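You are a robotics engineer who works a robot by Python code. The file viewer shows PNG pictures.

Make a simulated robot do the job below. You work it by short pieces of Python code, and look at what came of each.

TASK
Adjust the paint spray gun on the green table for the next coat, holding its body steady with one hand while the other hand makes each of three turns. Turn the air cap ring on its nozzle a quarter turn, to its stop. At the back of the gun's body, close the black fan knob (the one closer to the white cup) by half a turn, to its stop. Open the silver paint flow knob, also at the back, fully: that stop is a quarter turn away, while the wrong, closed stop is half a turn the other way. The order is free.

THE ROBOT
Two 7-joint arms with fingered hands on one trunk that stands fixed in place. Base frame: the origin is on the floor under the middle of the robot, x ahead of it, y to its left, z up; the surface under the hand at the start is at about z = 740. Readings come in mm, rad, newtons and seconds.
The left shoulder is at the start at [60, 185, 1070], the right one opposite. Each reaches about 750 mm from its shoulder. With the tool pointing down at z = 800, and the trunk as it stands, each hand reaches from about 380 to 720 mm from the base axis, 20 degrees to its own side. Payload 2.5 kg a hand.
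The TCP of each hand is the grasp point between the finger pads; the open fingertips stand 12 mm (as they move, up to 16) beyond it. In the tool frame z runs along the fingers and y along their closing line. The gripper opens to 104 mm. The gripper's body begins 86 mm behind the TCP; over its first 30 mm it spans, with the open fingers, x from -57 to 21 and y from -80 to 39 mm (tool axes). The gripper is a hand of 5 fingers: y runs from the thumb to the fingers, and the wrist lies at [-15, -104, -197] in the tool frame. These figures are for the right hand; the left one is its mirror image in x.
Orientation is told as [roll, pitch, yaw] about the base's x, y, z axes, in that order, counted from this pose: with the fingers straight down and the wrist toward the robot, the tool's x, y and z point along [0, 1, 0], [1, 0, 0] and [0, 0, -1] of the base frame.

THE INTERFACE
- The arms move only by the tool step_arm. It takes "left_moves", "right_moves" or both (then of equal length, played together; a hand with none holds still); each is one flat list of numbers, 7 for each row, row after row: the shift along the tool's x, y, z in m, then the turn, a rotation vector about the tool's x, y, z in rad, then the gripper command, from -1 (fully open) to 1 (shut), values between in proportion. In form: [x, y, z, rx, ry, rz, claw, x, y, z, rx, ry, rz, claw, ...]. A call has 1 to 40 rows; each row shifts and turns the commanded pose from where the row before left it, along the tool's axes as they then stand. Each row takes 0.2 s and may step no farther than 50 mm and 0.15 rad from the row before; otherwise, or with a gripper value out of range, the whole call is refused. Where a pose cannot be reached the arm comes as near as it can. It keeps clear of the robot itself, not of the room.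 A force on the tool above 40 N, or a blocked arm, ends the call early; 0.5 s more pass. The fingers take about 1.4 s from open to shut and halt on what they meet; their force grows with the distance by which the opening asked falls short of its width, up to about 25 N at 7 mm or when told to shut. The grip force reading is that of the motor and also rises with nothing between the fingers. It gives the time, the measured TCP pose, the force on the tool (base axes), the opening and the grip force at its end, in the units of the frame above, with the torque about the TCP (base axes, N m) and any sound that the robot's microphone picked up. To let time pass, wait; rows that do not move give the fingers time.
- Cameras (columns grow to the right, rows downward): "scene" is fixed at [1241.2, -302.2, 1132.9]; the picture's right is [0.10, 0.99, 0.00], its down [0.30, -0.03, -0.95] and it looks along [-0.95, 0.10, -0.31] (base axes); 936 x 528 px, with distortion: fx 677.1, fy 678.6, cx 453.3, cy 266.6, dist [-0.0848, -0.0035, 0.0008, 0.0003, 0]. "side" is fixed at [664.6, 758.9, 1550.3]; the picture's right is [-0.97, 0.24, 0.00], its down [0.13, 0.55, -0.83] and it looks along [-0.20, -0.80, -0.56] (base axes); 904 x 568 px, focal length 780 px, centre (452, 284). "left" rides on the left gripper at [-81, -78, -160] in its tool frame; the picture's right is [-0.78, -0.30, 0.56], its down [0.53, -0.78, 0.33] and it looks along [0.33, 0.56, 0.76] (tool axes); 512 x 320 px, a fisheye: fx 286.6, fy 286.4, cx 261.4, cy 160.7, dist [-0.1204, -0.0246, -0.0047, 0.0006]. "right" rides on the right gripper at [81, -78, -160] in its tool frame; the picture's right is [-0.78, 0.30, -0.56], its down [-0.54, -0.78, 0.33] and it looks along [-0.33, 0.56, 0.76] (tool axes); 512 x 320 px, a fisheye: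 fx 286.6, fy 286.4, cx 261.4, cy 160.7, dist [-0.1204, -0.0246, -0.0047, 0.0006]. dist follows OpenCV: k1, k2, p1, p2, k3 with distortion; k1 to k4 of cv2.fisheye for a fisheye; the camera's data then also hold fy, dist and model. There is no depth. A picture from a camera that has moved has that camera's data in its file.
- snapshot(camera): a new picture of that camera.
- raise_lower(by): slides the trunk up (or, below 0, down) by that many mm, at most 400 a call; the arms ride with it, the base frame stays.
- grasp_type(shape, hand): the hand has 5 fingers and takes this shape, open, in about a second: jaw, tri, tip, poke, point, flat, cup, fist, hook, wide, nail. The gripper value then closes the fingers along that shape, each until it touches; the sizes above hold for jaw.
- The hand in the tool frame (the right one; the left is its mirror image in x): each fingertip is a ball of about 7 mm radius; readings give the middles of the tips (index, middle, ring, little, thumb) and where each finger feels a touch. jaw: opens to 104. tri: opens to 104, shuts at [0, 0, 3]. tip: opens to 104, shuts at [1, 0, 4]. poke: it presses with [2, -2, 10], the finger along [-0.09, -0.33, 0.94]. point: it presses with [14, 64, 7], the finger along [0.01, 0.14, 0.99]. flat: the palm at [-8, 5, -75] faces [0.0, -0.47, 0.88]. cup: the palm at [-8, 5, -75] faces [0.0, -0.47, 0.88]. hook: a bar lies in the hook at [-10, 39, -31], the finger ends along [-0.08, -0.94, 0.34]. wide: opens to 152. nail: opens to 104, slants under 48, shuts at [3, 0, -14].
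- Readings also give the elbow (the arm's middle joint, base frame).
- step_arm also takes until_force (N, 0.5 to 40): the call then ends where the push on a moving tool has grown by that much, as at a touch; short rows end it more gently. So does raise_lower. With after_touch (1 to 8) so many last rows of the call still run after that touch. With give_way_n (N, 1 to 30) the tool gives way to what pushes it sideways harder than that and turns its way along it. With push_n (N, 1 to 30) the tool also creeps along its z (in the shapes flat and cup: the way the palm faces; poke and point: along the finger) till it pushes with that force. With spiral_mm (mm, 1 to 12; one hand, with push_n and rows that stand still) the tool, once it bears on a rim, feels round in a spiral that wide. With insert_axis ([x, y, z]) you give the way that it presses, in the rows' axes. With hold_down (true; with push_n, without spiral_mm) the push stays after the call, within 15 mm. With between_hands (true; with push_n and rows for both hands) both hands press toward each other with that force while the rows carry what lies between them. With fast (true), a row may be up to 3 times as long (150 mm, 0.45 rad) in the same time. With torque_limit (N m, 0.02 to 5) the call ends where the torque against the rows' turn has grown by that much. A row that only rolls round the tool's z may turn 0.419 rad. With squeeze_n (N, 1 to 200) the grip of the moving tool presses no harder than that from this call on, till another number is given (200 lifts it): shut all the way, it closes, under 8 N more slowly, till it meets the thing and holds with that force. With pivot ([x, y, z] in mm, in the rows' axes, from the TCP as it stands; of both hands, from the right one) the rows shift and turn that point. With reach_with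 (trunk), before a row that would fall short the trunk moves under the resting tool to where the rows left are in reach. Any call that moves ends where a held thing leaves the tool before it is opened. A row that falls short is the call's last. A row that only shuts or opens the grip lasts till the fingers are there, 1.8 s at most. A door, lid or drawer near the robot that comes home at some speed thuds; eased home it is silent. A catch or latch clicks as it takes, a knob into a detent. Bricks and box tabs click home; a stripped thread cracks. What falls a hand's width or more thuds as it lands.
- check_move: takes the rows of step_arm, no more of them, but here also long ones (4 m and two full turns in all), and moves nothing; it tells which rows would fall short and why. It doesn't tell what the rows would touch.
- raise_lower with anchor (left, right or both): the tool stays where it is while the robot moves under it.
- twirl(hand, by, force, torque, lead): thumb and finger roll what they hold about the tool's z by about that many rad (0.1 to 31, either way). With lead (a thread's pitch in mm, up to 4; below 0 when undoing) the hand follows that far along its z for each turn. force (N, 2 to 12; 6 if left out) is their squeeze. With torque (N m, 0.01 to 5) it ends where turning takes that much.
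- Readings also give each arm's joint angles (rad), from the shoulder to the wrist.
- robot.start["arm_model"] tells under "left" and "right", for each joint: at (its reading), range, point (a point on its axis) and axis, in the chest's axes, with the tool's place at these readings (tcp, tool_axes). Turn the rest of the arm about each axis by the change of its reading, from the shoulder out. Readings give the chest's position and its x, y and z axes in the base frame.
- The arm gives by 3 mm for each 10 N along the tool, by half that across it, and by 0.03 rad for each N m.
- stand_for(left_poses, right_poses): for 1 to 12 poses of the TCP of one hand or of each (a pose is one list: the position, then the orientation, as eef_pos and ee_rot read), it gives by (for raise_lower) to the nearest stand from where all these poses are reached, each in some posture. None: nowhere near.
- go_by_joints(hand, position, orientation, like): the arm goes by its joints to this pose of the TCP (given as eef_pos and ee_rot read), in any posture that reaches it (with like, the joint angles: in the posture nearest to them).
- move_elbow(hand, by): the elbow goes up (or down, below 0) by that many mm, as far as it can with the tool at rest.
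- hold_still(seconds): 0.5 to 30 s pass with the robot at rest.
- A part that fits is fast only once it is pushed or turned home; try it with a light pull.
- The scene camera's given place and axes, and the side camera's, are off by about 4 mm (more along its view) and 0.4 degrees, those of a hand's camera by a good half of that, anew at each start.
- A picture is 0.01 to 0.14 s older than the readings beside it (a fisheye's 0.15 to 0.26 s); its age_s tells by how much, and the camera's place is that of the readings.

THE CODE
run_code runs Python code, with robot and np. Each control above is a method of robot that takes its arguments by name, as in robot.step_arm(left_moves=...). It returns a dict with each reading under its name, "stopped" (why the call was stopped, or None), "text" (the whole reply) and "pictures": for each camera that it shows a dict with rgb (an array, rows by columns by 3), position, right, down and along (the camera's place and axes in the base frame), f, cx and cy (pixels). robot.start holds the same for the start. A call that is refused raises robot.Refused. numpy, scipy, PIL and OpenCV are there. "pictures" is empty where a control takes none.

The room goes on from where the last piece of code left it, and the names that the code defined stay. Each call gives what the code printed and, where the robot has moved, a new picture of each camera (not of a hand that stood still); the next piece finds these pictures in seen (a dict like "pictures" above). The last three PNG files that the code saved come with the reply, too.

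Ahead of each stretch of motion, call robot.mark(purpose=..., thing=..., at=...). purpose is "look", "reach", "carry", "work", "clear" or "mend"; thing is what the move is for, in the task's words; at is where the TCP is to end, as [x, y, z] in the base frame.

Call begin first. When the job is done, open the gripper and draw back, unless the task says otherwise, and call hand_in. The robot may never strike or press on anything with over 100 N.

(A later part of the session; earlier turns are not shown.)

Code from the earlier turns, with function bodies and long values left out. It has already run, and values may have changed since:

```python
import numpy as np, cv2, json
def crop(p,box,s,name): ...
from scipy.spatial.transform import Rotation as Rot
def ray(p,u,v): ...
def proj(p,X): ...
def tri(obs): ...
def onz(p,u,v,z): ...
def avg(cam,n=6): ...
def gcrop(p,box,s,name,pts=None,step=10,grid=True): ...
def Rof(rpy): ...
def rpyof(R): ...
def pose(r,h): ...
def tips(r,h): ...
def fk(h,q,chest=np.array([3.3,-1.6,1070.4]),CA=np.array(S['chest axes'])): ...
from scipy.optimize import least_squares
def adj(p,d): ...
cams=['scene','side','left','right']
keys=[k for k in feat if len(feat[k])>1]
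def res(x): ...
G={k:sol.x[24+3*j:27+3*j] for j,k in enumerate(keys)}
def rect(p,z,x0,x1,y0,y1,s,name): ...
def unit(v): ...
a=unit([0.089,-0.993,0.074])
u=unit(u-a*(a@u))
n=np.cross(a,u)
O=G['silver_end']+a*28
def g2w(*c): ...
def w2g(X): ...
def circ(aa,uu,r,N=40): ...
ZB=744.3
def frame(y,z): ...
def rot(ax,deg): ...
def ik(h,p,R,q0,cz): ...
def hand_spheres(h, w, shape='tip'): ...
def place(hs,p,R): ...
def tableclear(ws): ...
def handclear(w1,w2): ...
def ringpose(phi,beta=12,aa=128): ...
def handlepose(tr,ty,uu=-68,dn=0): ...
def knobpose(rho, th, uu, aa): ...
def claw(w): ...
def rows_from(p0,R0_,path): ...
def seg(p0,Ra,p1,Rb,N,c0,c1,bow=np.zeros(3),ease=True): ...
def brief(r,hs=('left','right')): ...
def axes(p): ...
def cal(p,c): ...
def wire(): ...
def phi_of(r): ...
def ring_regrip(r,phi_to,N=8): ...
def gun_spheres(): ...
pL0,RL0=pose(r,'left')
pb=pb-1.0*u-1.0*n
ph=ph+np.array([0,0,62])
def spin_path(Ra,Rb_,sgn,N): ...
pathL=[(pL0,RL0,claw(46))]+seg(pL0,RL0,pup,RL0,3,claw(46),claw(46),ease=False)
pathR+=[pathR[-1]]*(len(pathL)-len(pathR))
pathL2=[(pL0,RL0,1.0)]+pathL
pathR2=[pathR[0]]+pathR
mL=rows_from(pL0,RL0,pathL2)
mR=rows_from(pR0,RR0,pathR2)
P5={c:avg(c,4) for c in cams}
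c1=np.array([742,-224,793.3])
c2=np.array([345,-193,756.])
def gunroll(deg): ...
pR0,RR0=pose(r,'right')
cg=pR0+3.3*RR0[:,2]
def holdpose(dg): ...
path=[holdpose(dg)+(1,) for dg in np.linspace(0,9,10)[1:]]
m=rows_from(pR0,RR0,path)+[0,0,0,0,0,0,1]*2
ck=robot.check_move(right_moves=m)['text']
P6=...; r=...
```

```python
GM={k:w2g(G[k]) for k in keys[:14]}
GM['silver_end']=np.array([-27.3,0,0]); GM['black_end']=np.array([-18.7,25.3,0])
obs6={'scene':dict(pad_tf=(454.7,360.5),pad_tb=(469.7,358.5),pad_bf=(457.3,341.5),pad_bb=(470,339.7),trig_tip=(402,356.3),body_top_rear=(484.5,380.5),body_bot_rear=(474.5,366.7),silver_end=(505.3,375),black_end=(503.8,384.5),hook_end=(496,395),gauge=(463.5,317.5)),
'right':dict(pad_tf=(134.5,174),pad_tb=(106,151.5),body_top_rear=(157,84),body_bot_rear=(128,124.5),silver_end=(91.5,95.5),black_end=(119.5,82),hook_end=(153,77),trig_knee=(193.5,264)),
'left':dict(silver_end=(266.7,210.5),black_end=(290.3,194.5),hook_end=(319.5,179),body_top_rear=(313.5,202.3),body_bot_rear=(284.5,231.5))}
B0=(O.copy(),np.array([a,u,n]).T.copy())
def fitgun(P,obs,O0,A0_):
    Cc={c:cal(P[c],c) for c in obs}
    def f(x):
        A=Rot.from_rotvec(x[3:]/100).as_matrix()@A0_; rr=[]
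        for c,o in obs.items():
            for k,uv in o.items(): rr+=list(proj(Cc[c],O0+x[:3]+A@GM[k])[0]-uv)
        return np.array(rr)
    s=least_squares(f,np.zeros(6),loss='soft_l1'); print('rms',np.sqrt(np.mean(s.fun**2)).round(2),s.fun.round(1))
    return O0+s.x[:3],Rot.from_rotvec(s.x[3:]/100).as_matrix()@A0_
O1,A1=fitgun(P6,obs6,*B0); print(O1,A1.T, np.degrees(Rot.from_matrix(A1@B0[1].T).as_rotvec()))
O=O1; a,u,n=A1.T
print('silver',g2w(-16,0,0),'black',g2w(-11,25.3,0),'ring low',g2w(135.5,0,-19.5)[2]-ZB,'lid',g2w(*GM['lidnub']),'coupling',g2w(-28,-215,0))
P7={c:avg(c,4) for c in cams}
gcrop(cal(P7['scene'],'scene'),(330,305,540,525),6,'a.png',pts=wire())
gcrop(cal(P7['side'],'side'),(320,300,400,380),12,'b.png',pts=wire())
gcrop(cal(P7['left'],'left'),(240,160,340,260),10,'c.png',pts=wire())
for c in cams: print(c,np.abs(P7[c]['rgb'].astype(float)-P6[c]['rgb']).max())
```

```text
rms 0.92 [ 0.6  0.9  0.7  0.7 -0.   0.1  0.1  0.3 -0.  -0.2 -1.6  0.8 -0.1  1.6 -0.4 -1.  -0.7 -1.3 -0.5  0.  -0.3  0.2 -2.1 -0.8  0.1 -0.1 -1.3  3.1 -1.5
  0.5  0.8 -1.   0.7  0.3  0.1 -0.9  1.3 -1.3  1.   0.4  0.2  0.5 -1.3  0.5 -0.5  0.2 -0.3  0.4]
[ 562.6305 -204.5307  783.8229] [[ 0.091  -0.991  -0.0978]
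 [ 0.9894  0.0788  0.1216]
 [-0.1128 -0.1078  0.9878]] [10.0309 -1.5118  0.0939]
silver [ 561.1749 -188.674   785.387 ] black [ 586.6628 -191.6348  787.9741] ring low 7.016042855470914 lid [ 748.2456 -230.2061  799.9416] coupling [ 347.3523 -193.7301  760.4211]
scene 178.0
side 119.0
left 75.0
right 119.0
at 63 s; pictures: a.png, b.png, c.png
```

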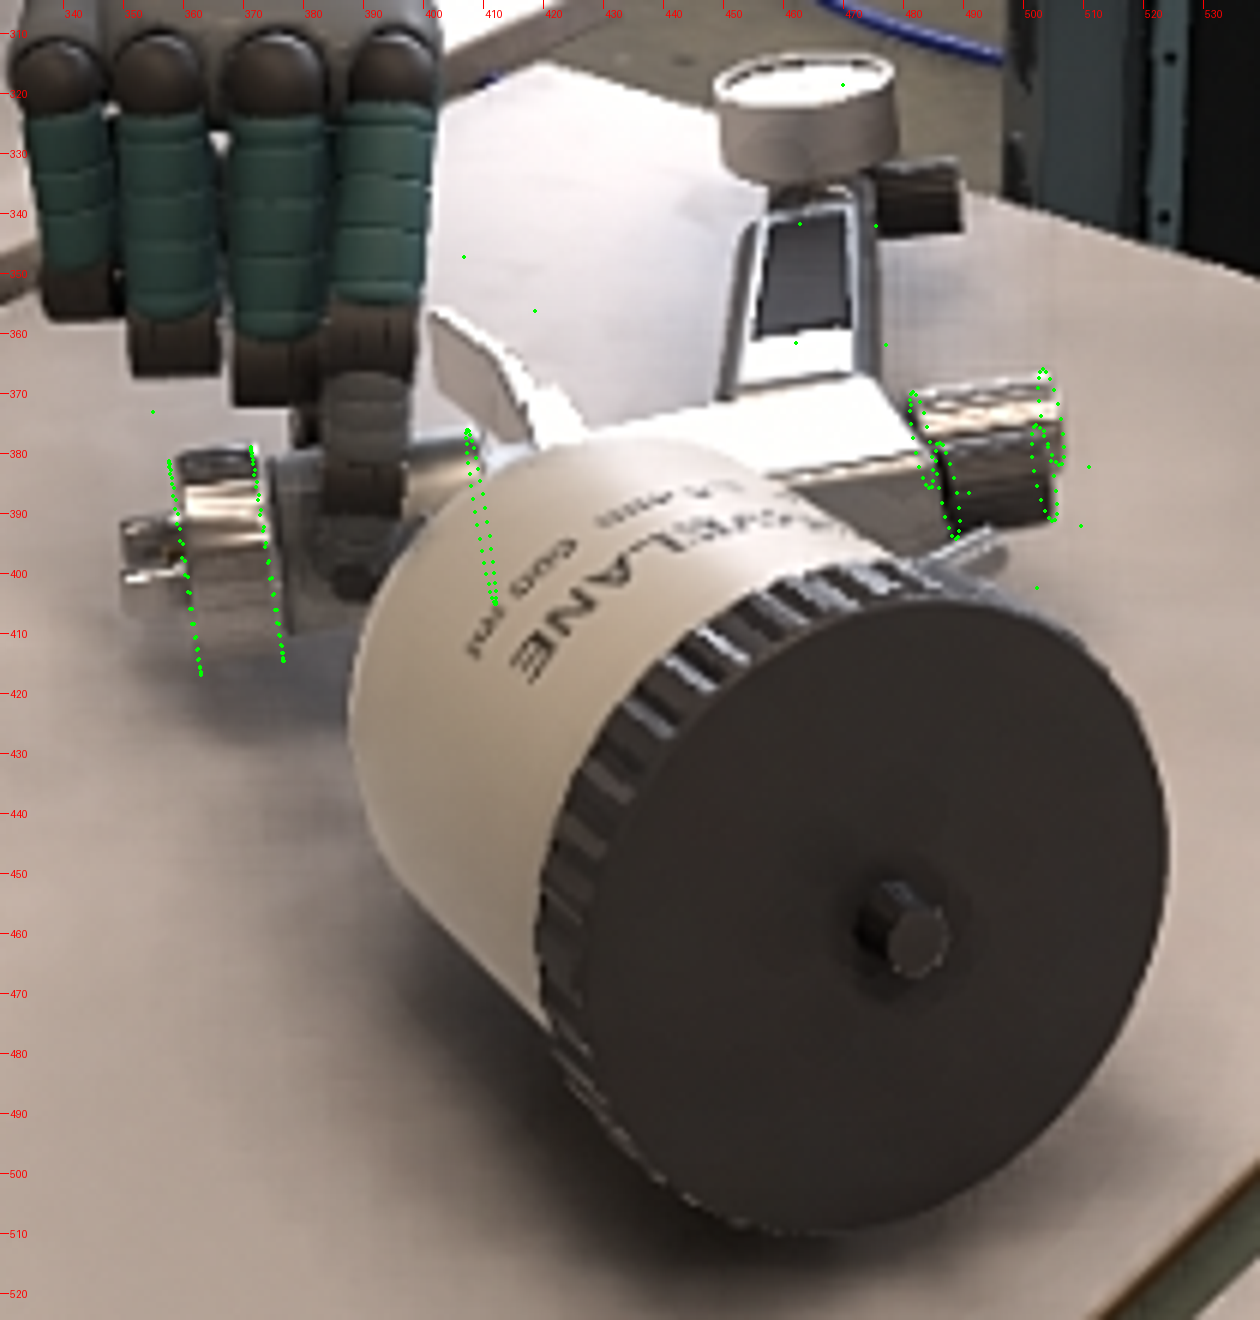

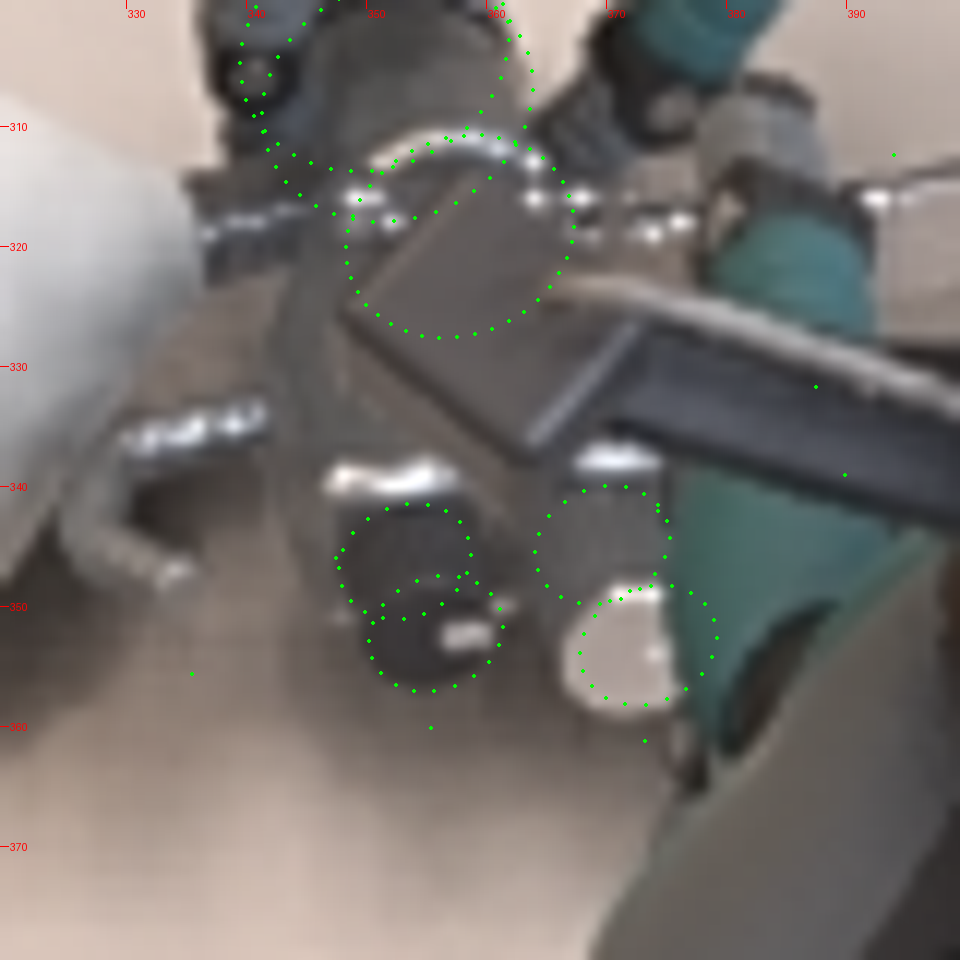

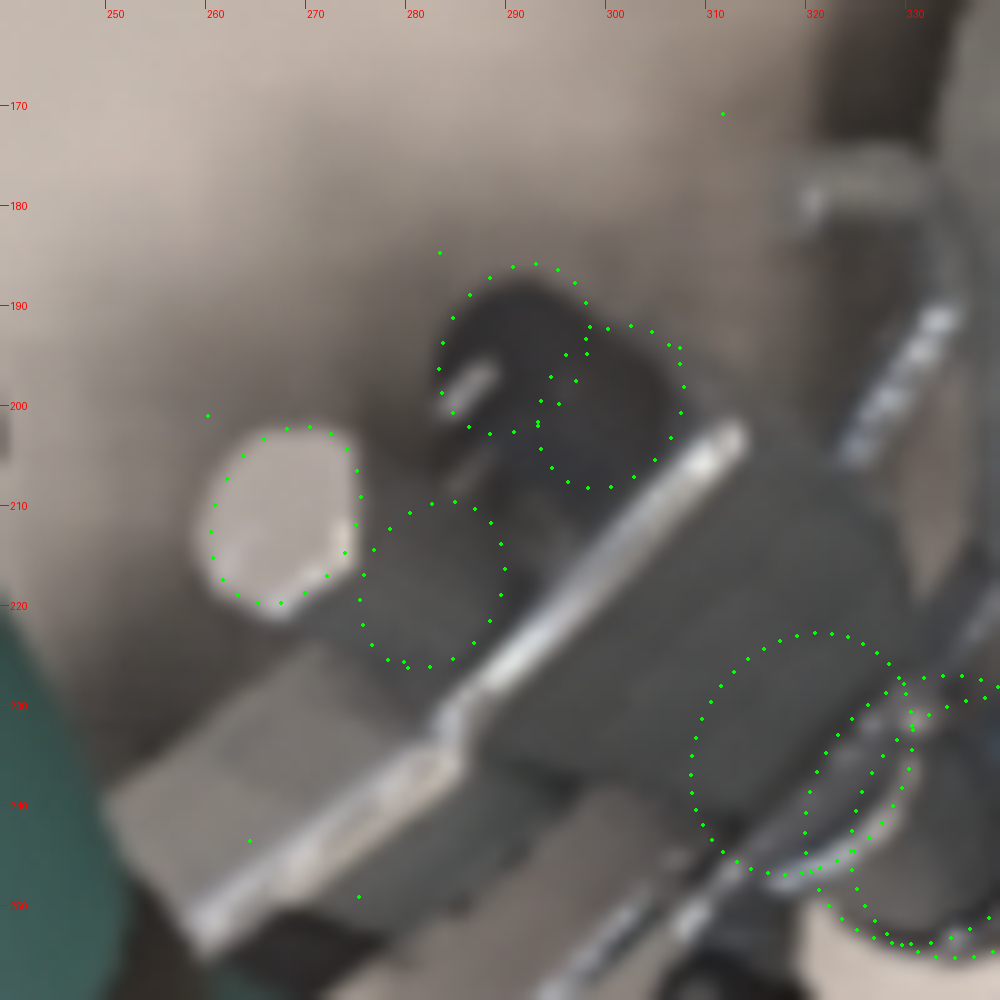

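```python
def wire(): return np.array(circ(-27.3,0,9,20)+circ(-2,0,9,20)+circ(-18.7,25.3,8.7,20)+circ(-1,25.3,8.7,20)+circ(120.5,0,19.5)+circ(81,0,16)+circ(135.5,0,19.5)+[g2w(*GM[k]) for k in keys[:13] if k!='horn_top'])
GS=gun_spheres(); wr=place(hand_spheres('right',32),*pose(r,'right'))
ql=np.array(r['left_joint angles'])
for rho in [8,15,22]:
  for th in [3,6,9]:
    o=[]
    for uu,aa in [(0,-16),(25.3,-11.5)]:
      p,R=knobpose(rho,th,uu,aa); q,e,pts=ik('left',p,R,ql,r['chest position'][2]); ws=place(hand_spheres('left',30),p,R)
      o.append((q[3].round(2),round(e,1),tableclear(ws),handclear(ws,wr)[0],handclear(ws,GS)[:2]))
    print(rho,th,o)
```

```text
8 3 [(np.float64(0.95), np.float64(0.0), ('mid', np.float64(3.1)), np.float64(98.2), (np.float64(5.5), 'thumb')), (np.float64(0.66), np.float64(0.0), ('mid', np.float64(5.8)), np.float64(92.2), (np.float64(5.6), 'thumb'))]
8 6 [(np.float64(0.93), np.float64(0.0), ('mid', np.float64(5.3)), np.float64(97.2), (np.float64(5.5), 'thumb')), (np.float64(0.64), np.float64(0.0), ('mid', np.float64(7.9)), np.float64(91.1), (np.float64(5.5), 'thumb'))]
8 9 [(np.float64(0.91), np.float64(0.0), ('mid', np.float64(7.5)), np.float64(96.2), (np.float64(5.3), 'thumb')), (np.float64(0.61), np.float64(0.0), ('mid', np.float64(10.1)), np.float64(90.1), (np.float64(5.4), 'thumb'))]
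15 3 [(np.float64(1.04), np.float64(0.0), ('ring', np.float64(2.3)), np.float64(98.9), (np.float64(5.5), 'thumb')), (np.float64(0.79), np.float64(0.0), ('ring', np.float64(4.9)), np.float64(92.3), (np.float64(5.7), 'thumb'))]
15 6 [(np.float64(1.02), np.float64(0.0), ('ring', np.float64(4.8)), np.float64(97.9), (np.float64(5.5), 'thumb')), (np.float64(0.78), np.float64(0.0), ('ring', np.float64(7.4)), np.float64(91.3), (np.float64(5.6), 'thumb'))]
15 9 [(np.float64(1.01), np.float64(0.0), ('ring', np.float64(7.3)), np.float64(96.9), (np.float64(5.3), 'thumb')), (np.float64(0.75), np.float64(0.0), ('ring', np.float64(9.9)), np.float64(90.3), (np.float64(5.5), 'thumb'))]
22 3 [(np.float64(1.11), np.float64(0.0), ('ring', np.float64(0.7)), np.float64(99.7), (np.float64(5.5), 'thumb')), (np.float64(0.89), np.float64(0.0), ('ring', np.float64(3.3)), np.float64(92.6), (np.float64(5.8), 'thumb'))]
22 6 [(np.float64(1.1), np.float64(0.0), ('ring', np.float64(3.2)), np.float64(98.8), (np.float64(5.5), 'thumb')), (np.float64(0.88), np.float64(0.0), ('ring', np.float64(5.8)), np.float64(91.6), (np.float64(5.6), 'index'))]
22 9 [(np.float64(1.09), np.float64(0.0), ('ring', np.float64(5.7)), np.float64(97.9), (np.float64(5.4), 'thumb')), (np.float64(0.87), np.float64(0.0), ('ring', np.float64(8.4)), np.float64(90.7), (np.float64(5.5), 'index'))]
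at 63 s; pictures: none, as the robot has not moved
```

```python
pk,Rk=knobpose(13,9,25.3,-11.5); pL0,RL0=pose(r,'left')
path=seg(pL0,RL0,pk-30*Rk[:,2],Rk,11,0,0,bow=[0,5,4])
path=[(p,R,claw(max(30,80-14*i))) for i,(p,R,c) in enumerate(path)]
print([ (tableclear(place(hand_spheres('left',52*(1-c)+8),p,R))[1],handclear(place(hand_spheres('left',52*(1-c)+8),p,R),GS)[0]) for p,R,c in path])
m=rows_from(pL0,RL0,path)
ck=robot.check_move(left_moves=rows_from(pL0,RL0,path+[(pk,Rk,0)]))['text']; print(ck)
if ck.startswith('every row'):
    robot.mark(purpose='reach',thing='black fan knob',at=pk.round().tolist())
    r=robot.step_arm(left_moves=m); brief(r)
    TT=tips(r,'left'); print(r['left_fingertips'],[w2g(t).round(1) for t in TT[[0,4]]])
    P8={c:avg(c,3) for c in ['scene','left','right']}
    gcrop(cal(P8['scene'],'scene'),(450,310,630,430),7,'a.png',pts=np.vstack([wire(),TT]))
    gcrop(cal(P8['right'],'right'),(20,10,180,150),8,'b.png',pts=np.vstack([wire(),TT]))
    gcrop(cal(P8['left'],'left'),(220,140,350,280),9,'c.png',pts=np.vstack([wire(),TT]))
```

```text
[(np.float64(39.3), np.float64(58.6)), (np.float64(43.2), np.float64(55.4)), (np.float64(46.4), np.float64(51.8)), (np.float64(48.1), np.float64(47.6)), (np.float64(44.0), np.float64(43.1)), (np.float64(39.5), np.float64(38.4)), (np.float64(34.7), np.float64(33.6)), (np.float64(29.8), np.float64(29.2)), (np.float64(25.0), np.float64(25.6)), (np.float64(20.8), np.float64(23.0)), (np.float64(17.6), np.float64(21.5))]
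every row is in reach
left fingertips at the last pose, as now bent (base frame): [[607.0, -175.0, 734.0], [573.0, -145.0, 801.0], [556.0, -138.0, 800.0], [543.0, -132.0, 799.0], [569.0, -206.0, 842.0]]
t 67.2 stopped None
left [584.0, -159.9, 796.2] [-0.926, 1.14, 0.711] gun: [-43.5  26.2   5. ] F [-0.4, 0.2, -0.3] T [-0.01, 0.02, 0.0] w 31.0 ff 0.1 q [1.646, 0.045, -1.859, 0.92, 2.112, -0.707, 2.154] elbow [330.6, 177.8, 977.7]
right [571.2, -309.7, 775.9] [-0.008, -0.414, 0.051] gun: [105.8  -0.8   2.5] F [-3.0, -4.6, 4.6] T [0.0, -0.1, -0.09] w 26.3 ff 19.6 q [0.717, 1.105, -0.635, 1.751, -2.388, 0.798, -2.587] elbow [159.6, -423.3, 873.0]
right_touch [[3.3, 17.5, 3.7], None, None, None, [1.8, -15.8, 3.1]]
left joints allow a turn about the tool's z of [0.349, -0.349]
[[-0.2, 21.8, 4.1], [9.4, -5.1, -47.0], [25.0, -7.3, -54.9], [36.3, -8.2, -61.3], [-0.6, -23.0, 2.6]] [array([-42.8,  31.2, -16.6]), array([-37.4,  21.6,  26.9])]
at 67 s; pictures: scene, left, side, a.png, b.png, c.png
```

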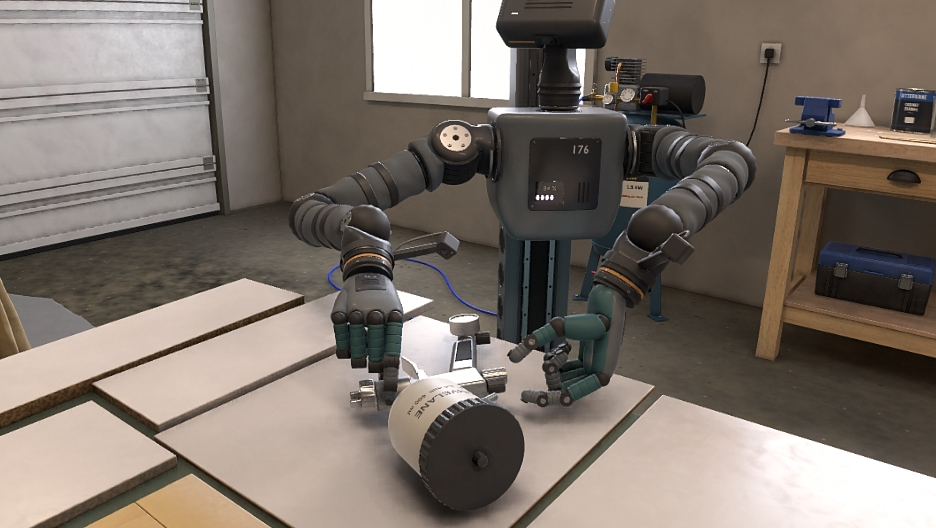

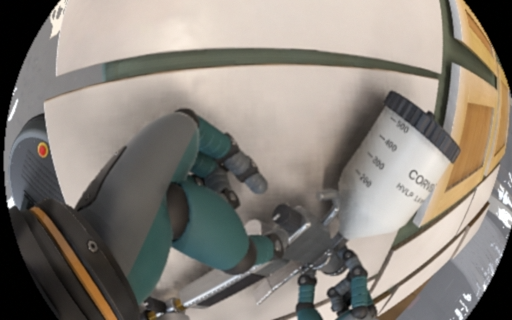

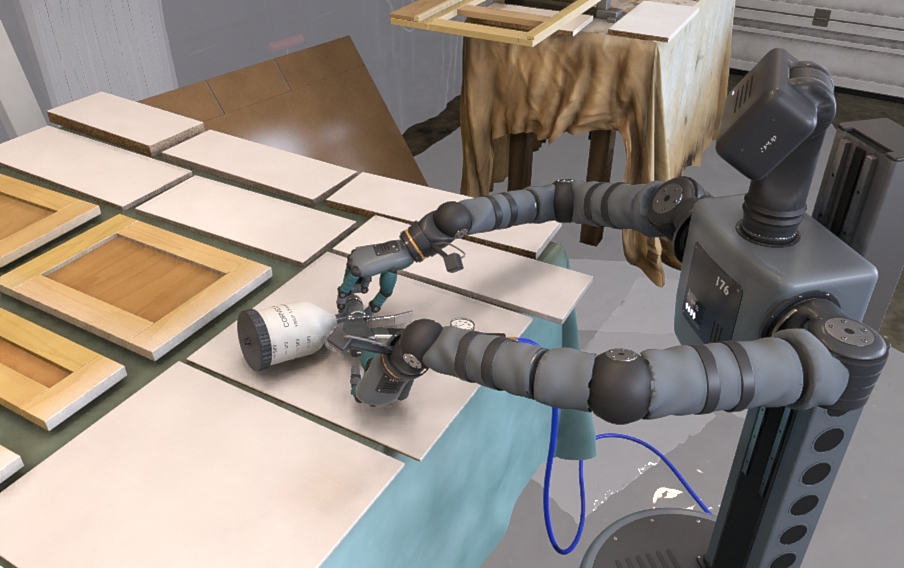

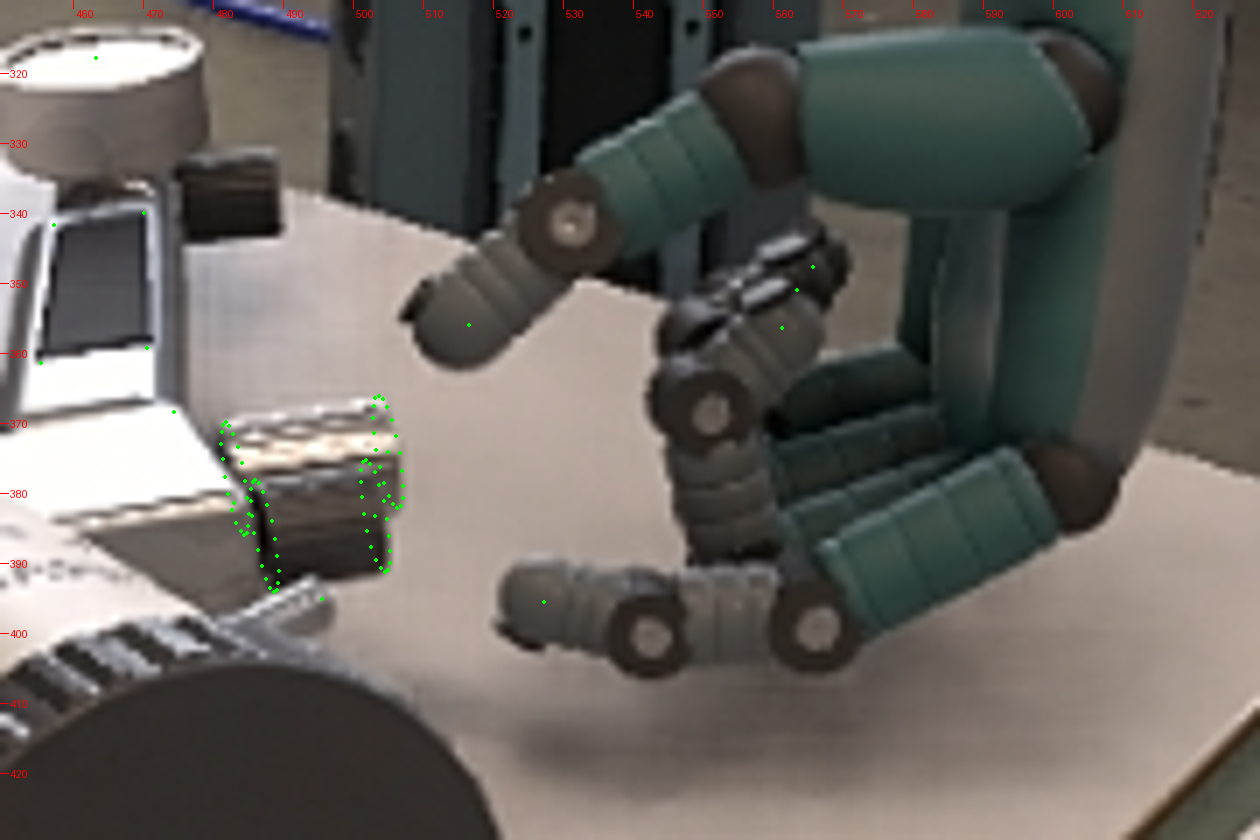

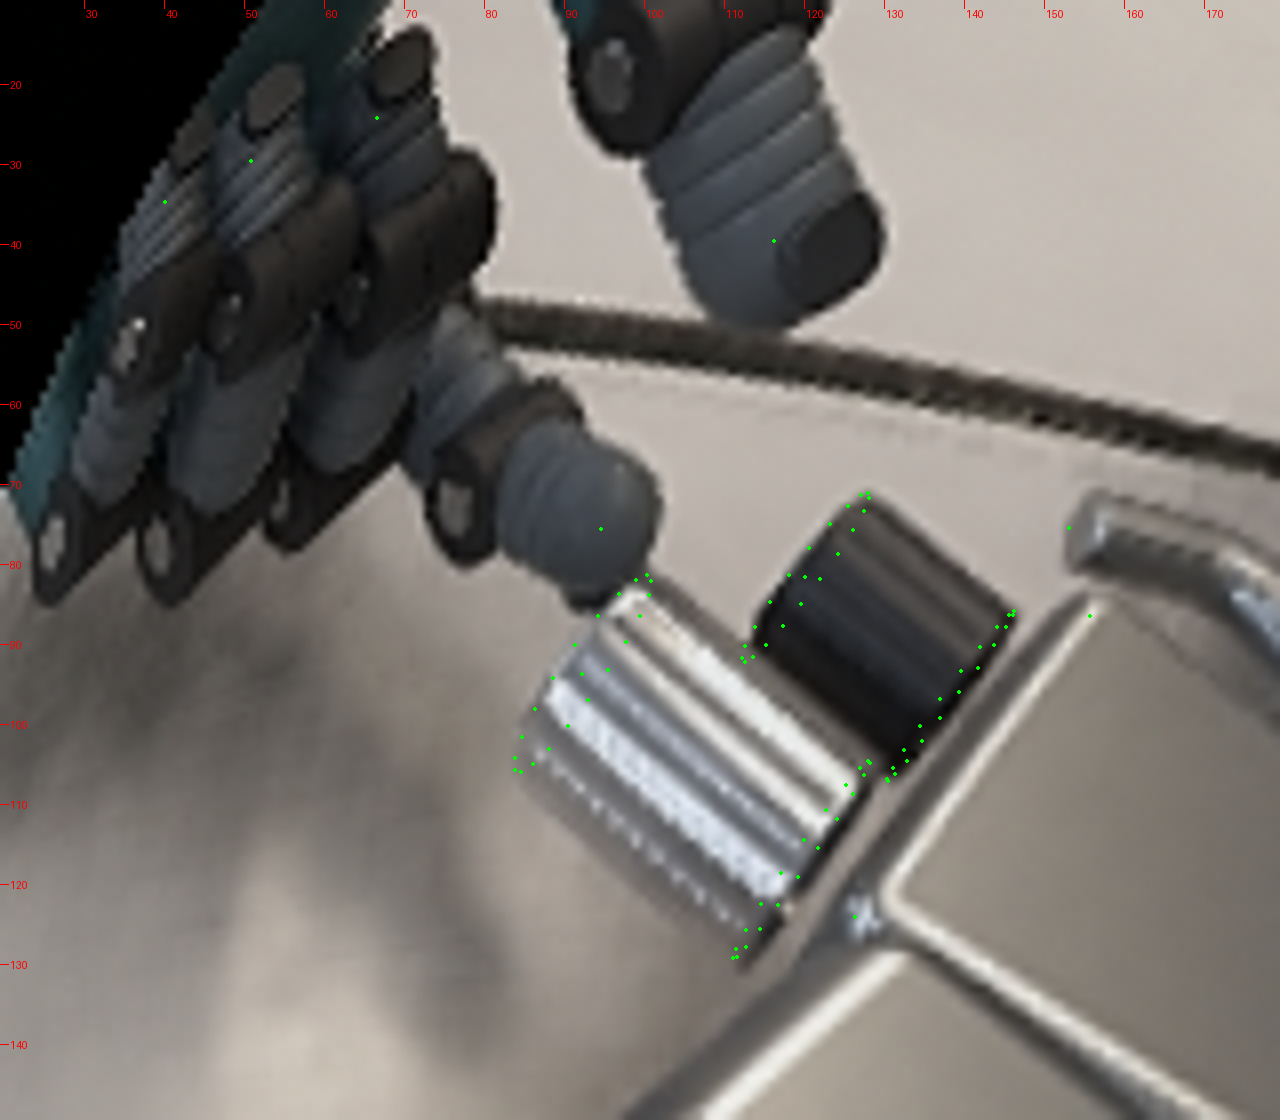

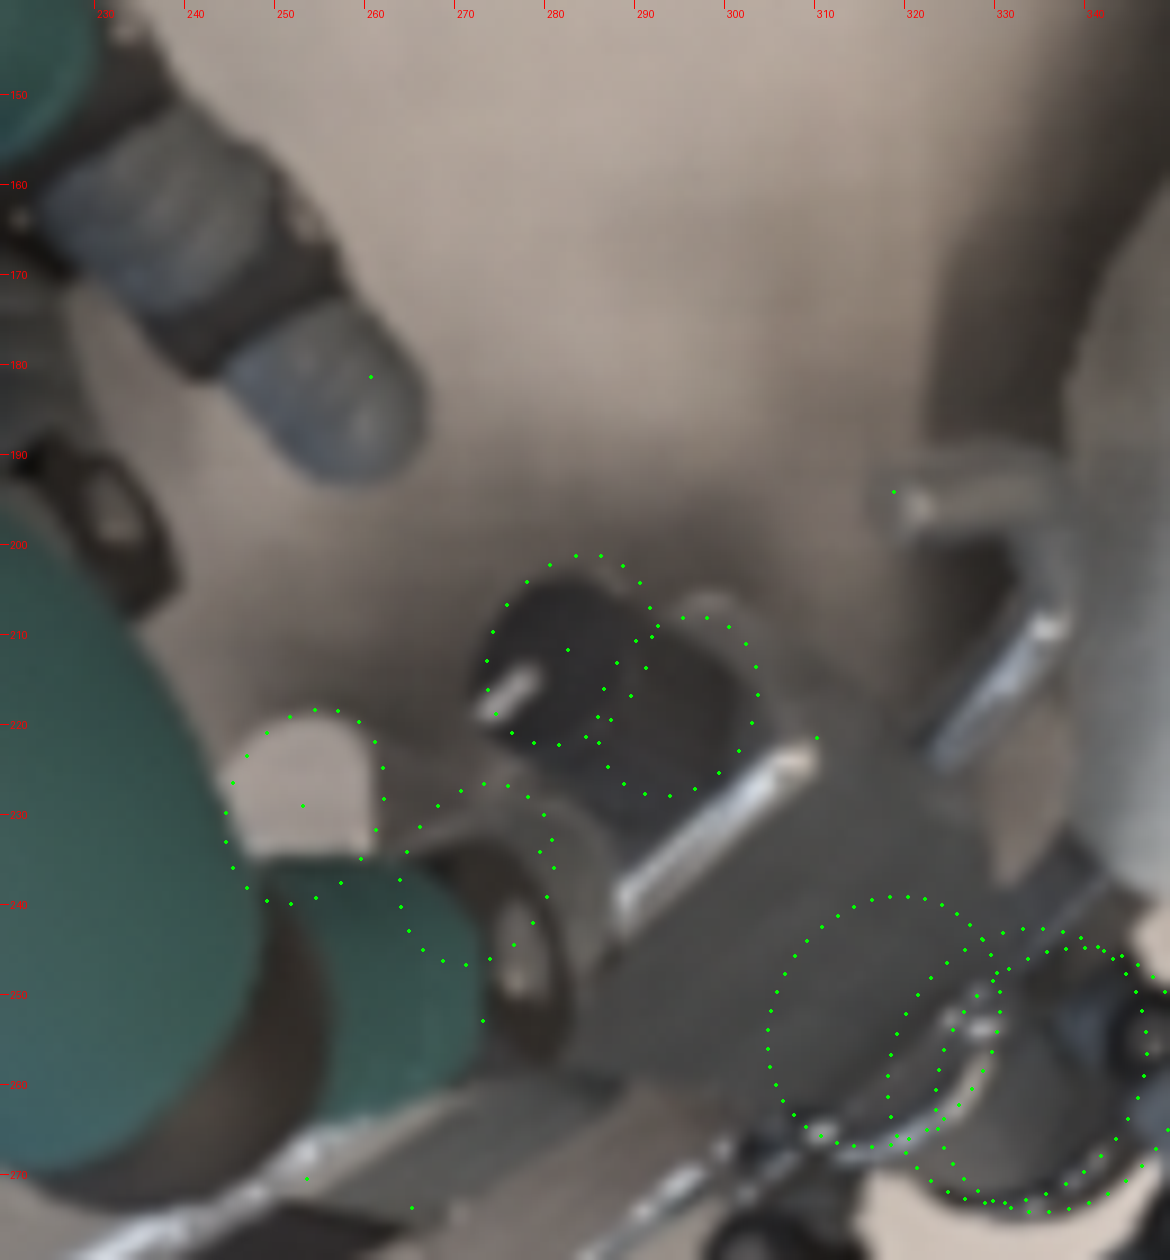

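```python
pL0,RL0=pose(r,'left')
path=seg(pL0,RL0,pk,Rk,5,claw(30),claw(28),ease=False)
r=robot.step_arm(left_moves=rows_from(pL0,RL0,path),until_force=4); brief(r)
TT=tips(r,'left'); print(r['left_fingertips'],[w2g(t).round(1) for t in TT[[0,4]]])
def look3(r,N=2):
    TT=tips(r,'left'); P={c:avg(c,N) for c in ['scene','left','right']}
    gcrop(cal(P['scene'],'scene'),(450,320,590,425),8,'a.png',pts=np.vstack([wire(),TT]))
    gcrop(cal(P['right'],'right'),(50,25,190,150),8,'b.png',pts=np.vstack([wire(),TT]))
    gcrop(cal(P['left'],'left'),(220,150,330,270),9,'c.png')
    return P
P9=look3(r)
```

```text
t 68.9 stopped None
left [588.1, -188.4, 789.4] [-0.926, 1.138, 0.712] gun: [-14.2  27.2   0.9] F [-0.5, -0.3, 0.3] T [0.01, 0.03, -0.03] w 28.1 ff 0.1 q [1.592, -0.079, -1.792, 0.745, 2.068, -0.757, 2.129] elbow [329.6, 145.1, 962.1]
right [571.3, -309.6, 776.1] [-0.005, -0.415, 0.05] gun: [105.7  -0.6   2.7] F [-3.4, -4.4, 4.6] T [0.04, -0.05, -0.02] w 26.3 ff 20.5 q [0.728, 1.107, -0.634, 1.752, -2.381, 0.806, -2.59] elbow [159.7, -421.9, 870.9]
right_touch [[3.0, 17.2, 3.8], None, None, None, [2.0, -16.4, 2.4]]
left joints allow a turn about the tool's z of [0.524, -0.175]
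[[0.6, 21.0, 4.4], [9.4, -5.1, -47.0], [25.0, -7.3, -54.9], [37.2, -7.7, -61.9], [0.4, -22.2, 3.4]] [array([-13.1,  31.3, -20.1]), array([-7.5, 21.8, 21.6])]
at 69 s; pictures: scene, left, side, a.png, b.png, c.png
```

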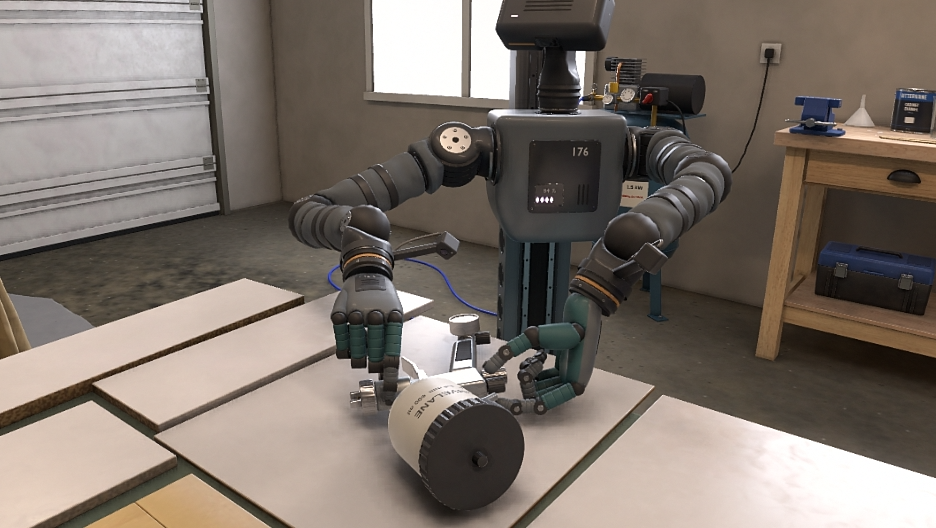

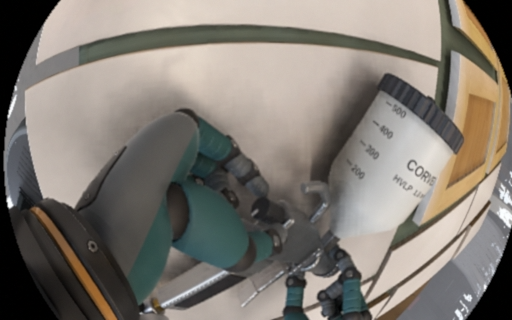

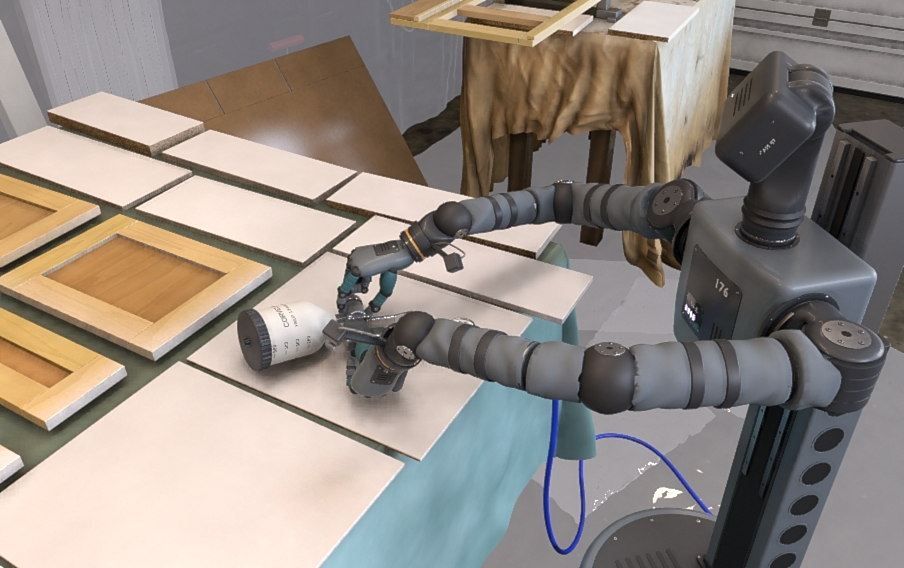

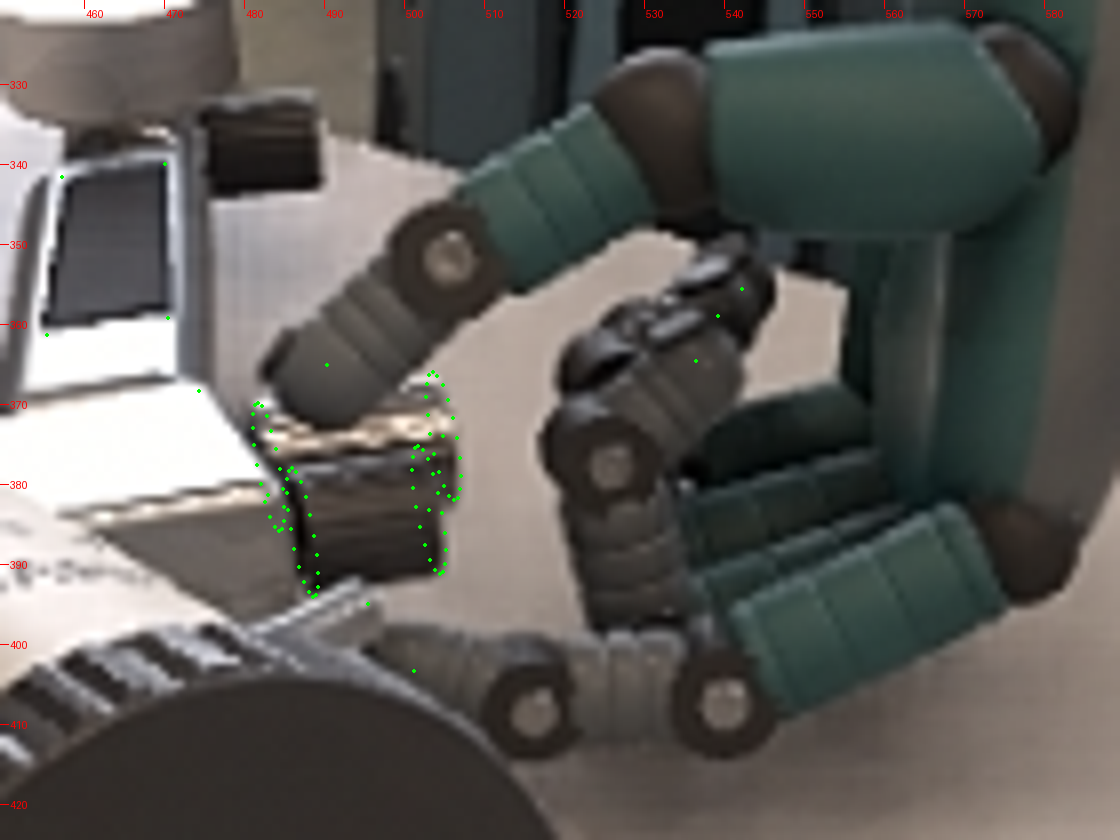

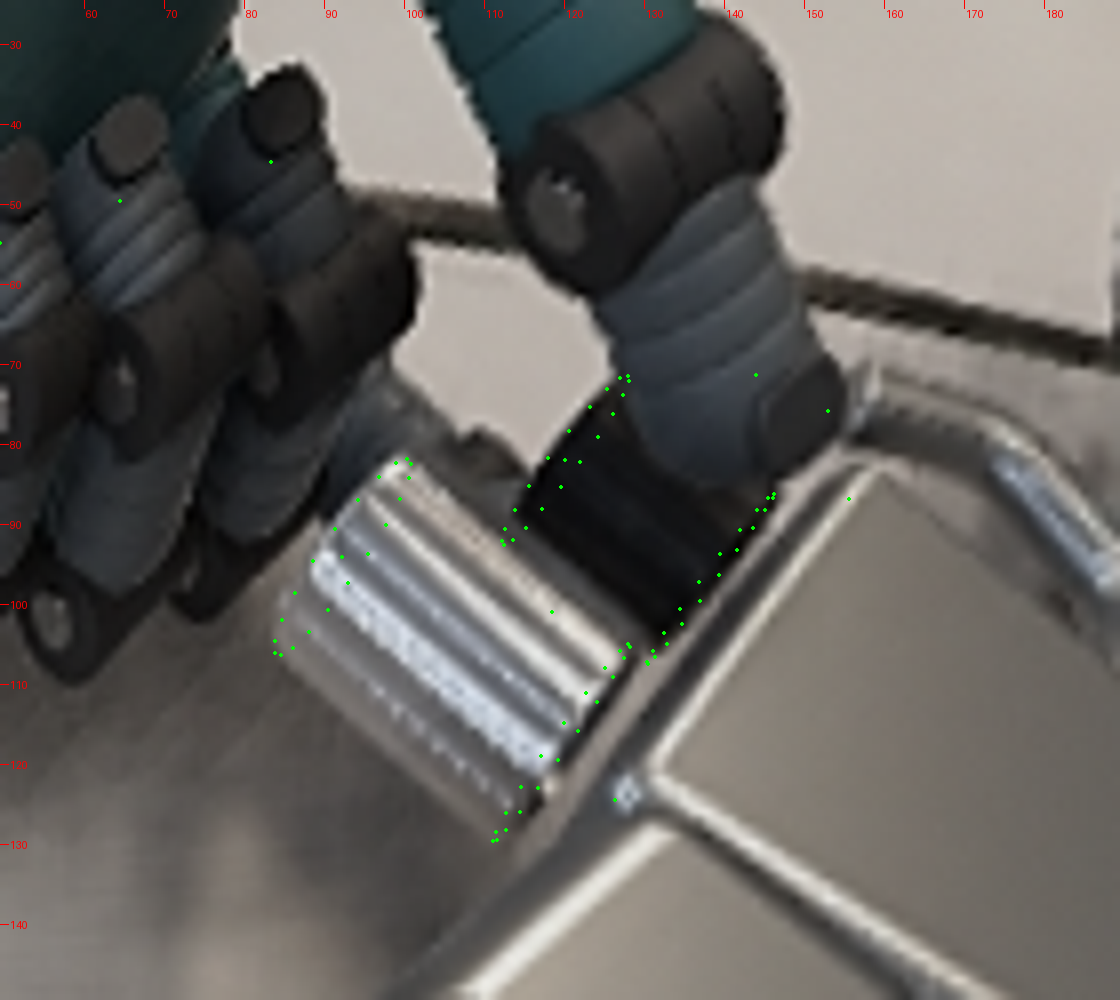

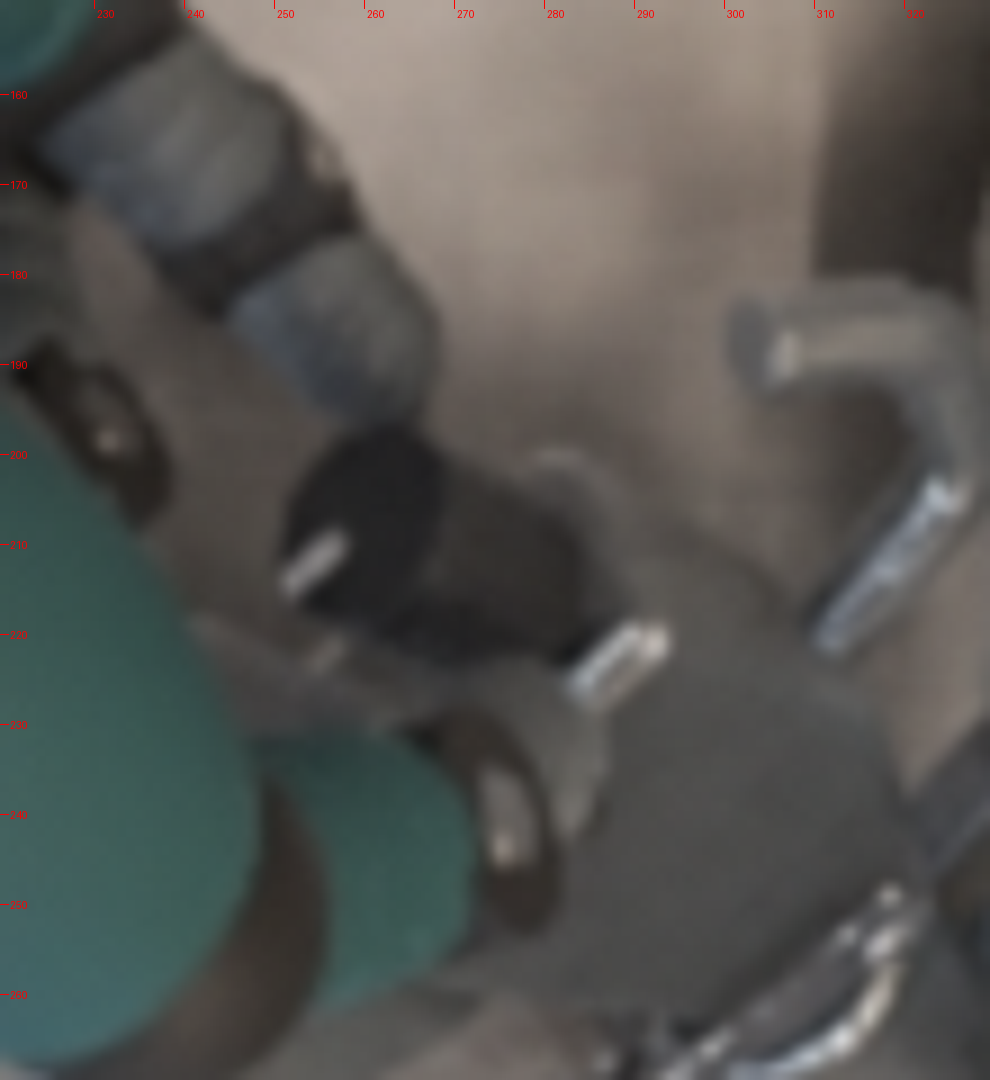

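```python
robot.mark(purpose='work',thing='black fan knob',at=pk.round().tolist())
r=robot.step_arm(left_moves=[0.0008,0.0004,-0.0006,0,0,0,claw(22),0,0,0,0,0,0,1],squeeze_n=8); brief(r)
TT=tips(r,'left'); print(r['left_fingertips'],[w2g(t).round(1) for t in TT[[0,4]]])
P9=look3(r)
```

```text
t 70.5 stopped None
left [587.0, -188.9, 788.1] [-0.926, 1.14, 0.711] gun: [-13.7  25.9  -0.2] F [0.0, 0.1, 1.5] T [0.02, 0.03, 0.01] w 12.7 ff 8.6 q [1.592, -0.072, -1.796, 0.761, 2.065, -0.75, 2.136] elbow [325.8, 145.6, 962.2]
right [571.0, -309.3, 776.4] [-0.007, -0.415, 0.05] gun: [105.3  -0.9   3. ] F [-2.9, -3.8, 4.6] T [0.04, -0.02, -0.05] w 26.3 ff 20.3 q [0.728, 1.107, -0.634, 1.752, -2.379, 0.806, -2.592] elbow [157.0, -422.2, 872.6]
left_touch [[-1.0, 8.9, 3.6], None, None, None, [0.0, -8.2, 3.7]]
right_touch [[2.9, 17.2, 3.6], None, None, None, [1.8, -15.8, 3.6]]
left joints allow a turn about the tool's z of [0.524, -0.175]
[[-1.2, 13.4, 3.9], [8.0, -3.3, -52.0], [25.6, -7.4, -60.3], [36.0, -7.9, -66.4], [0.2, -14.5, 3.5]] [array([-11.8,  30. , -13.5]), array([-8. , 22.4, 13.2])]
at 70 s; pictures: scene, left, side, a.png, b.png, c.png
```

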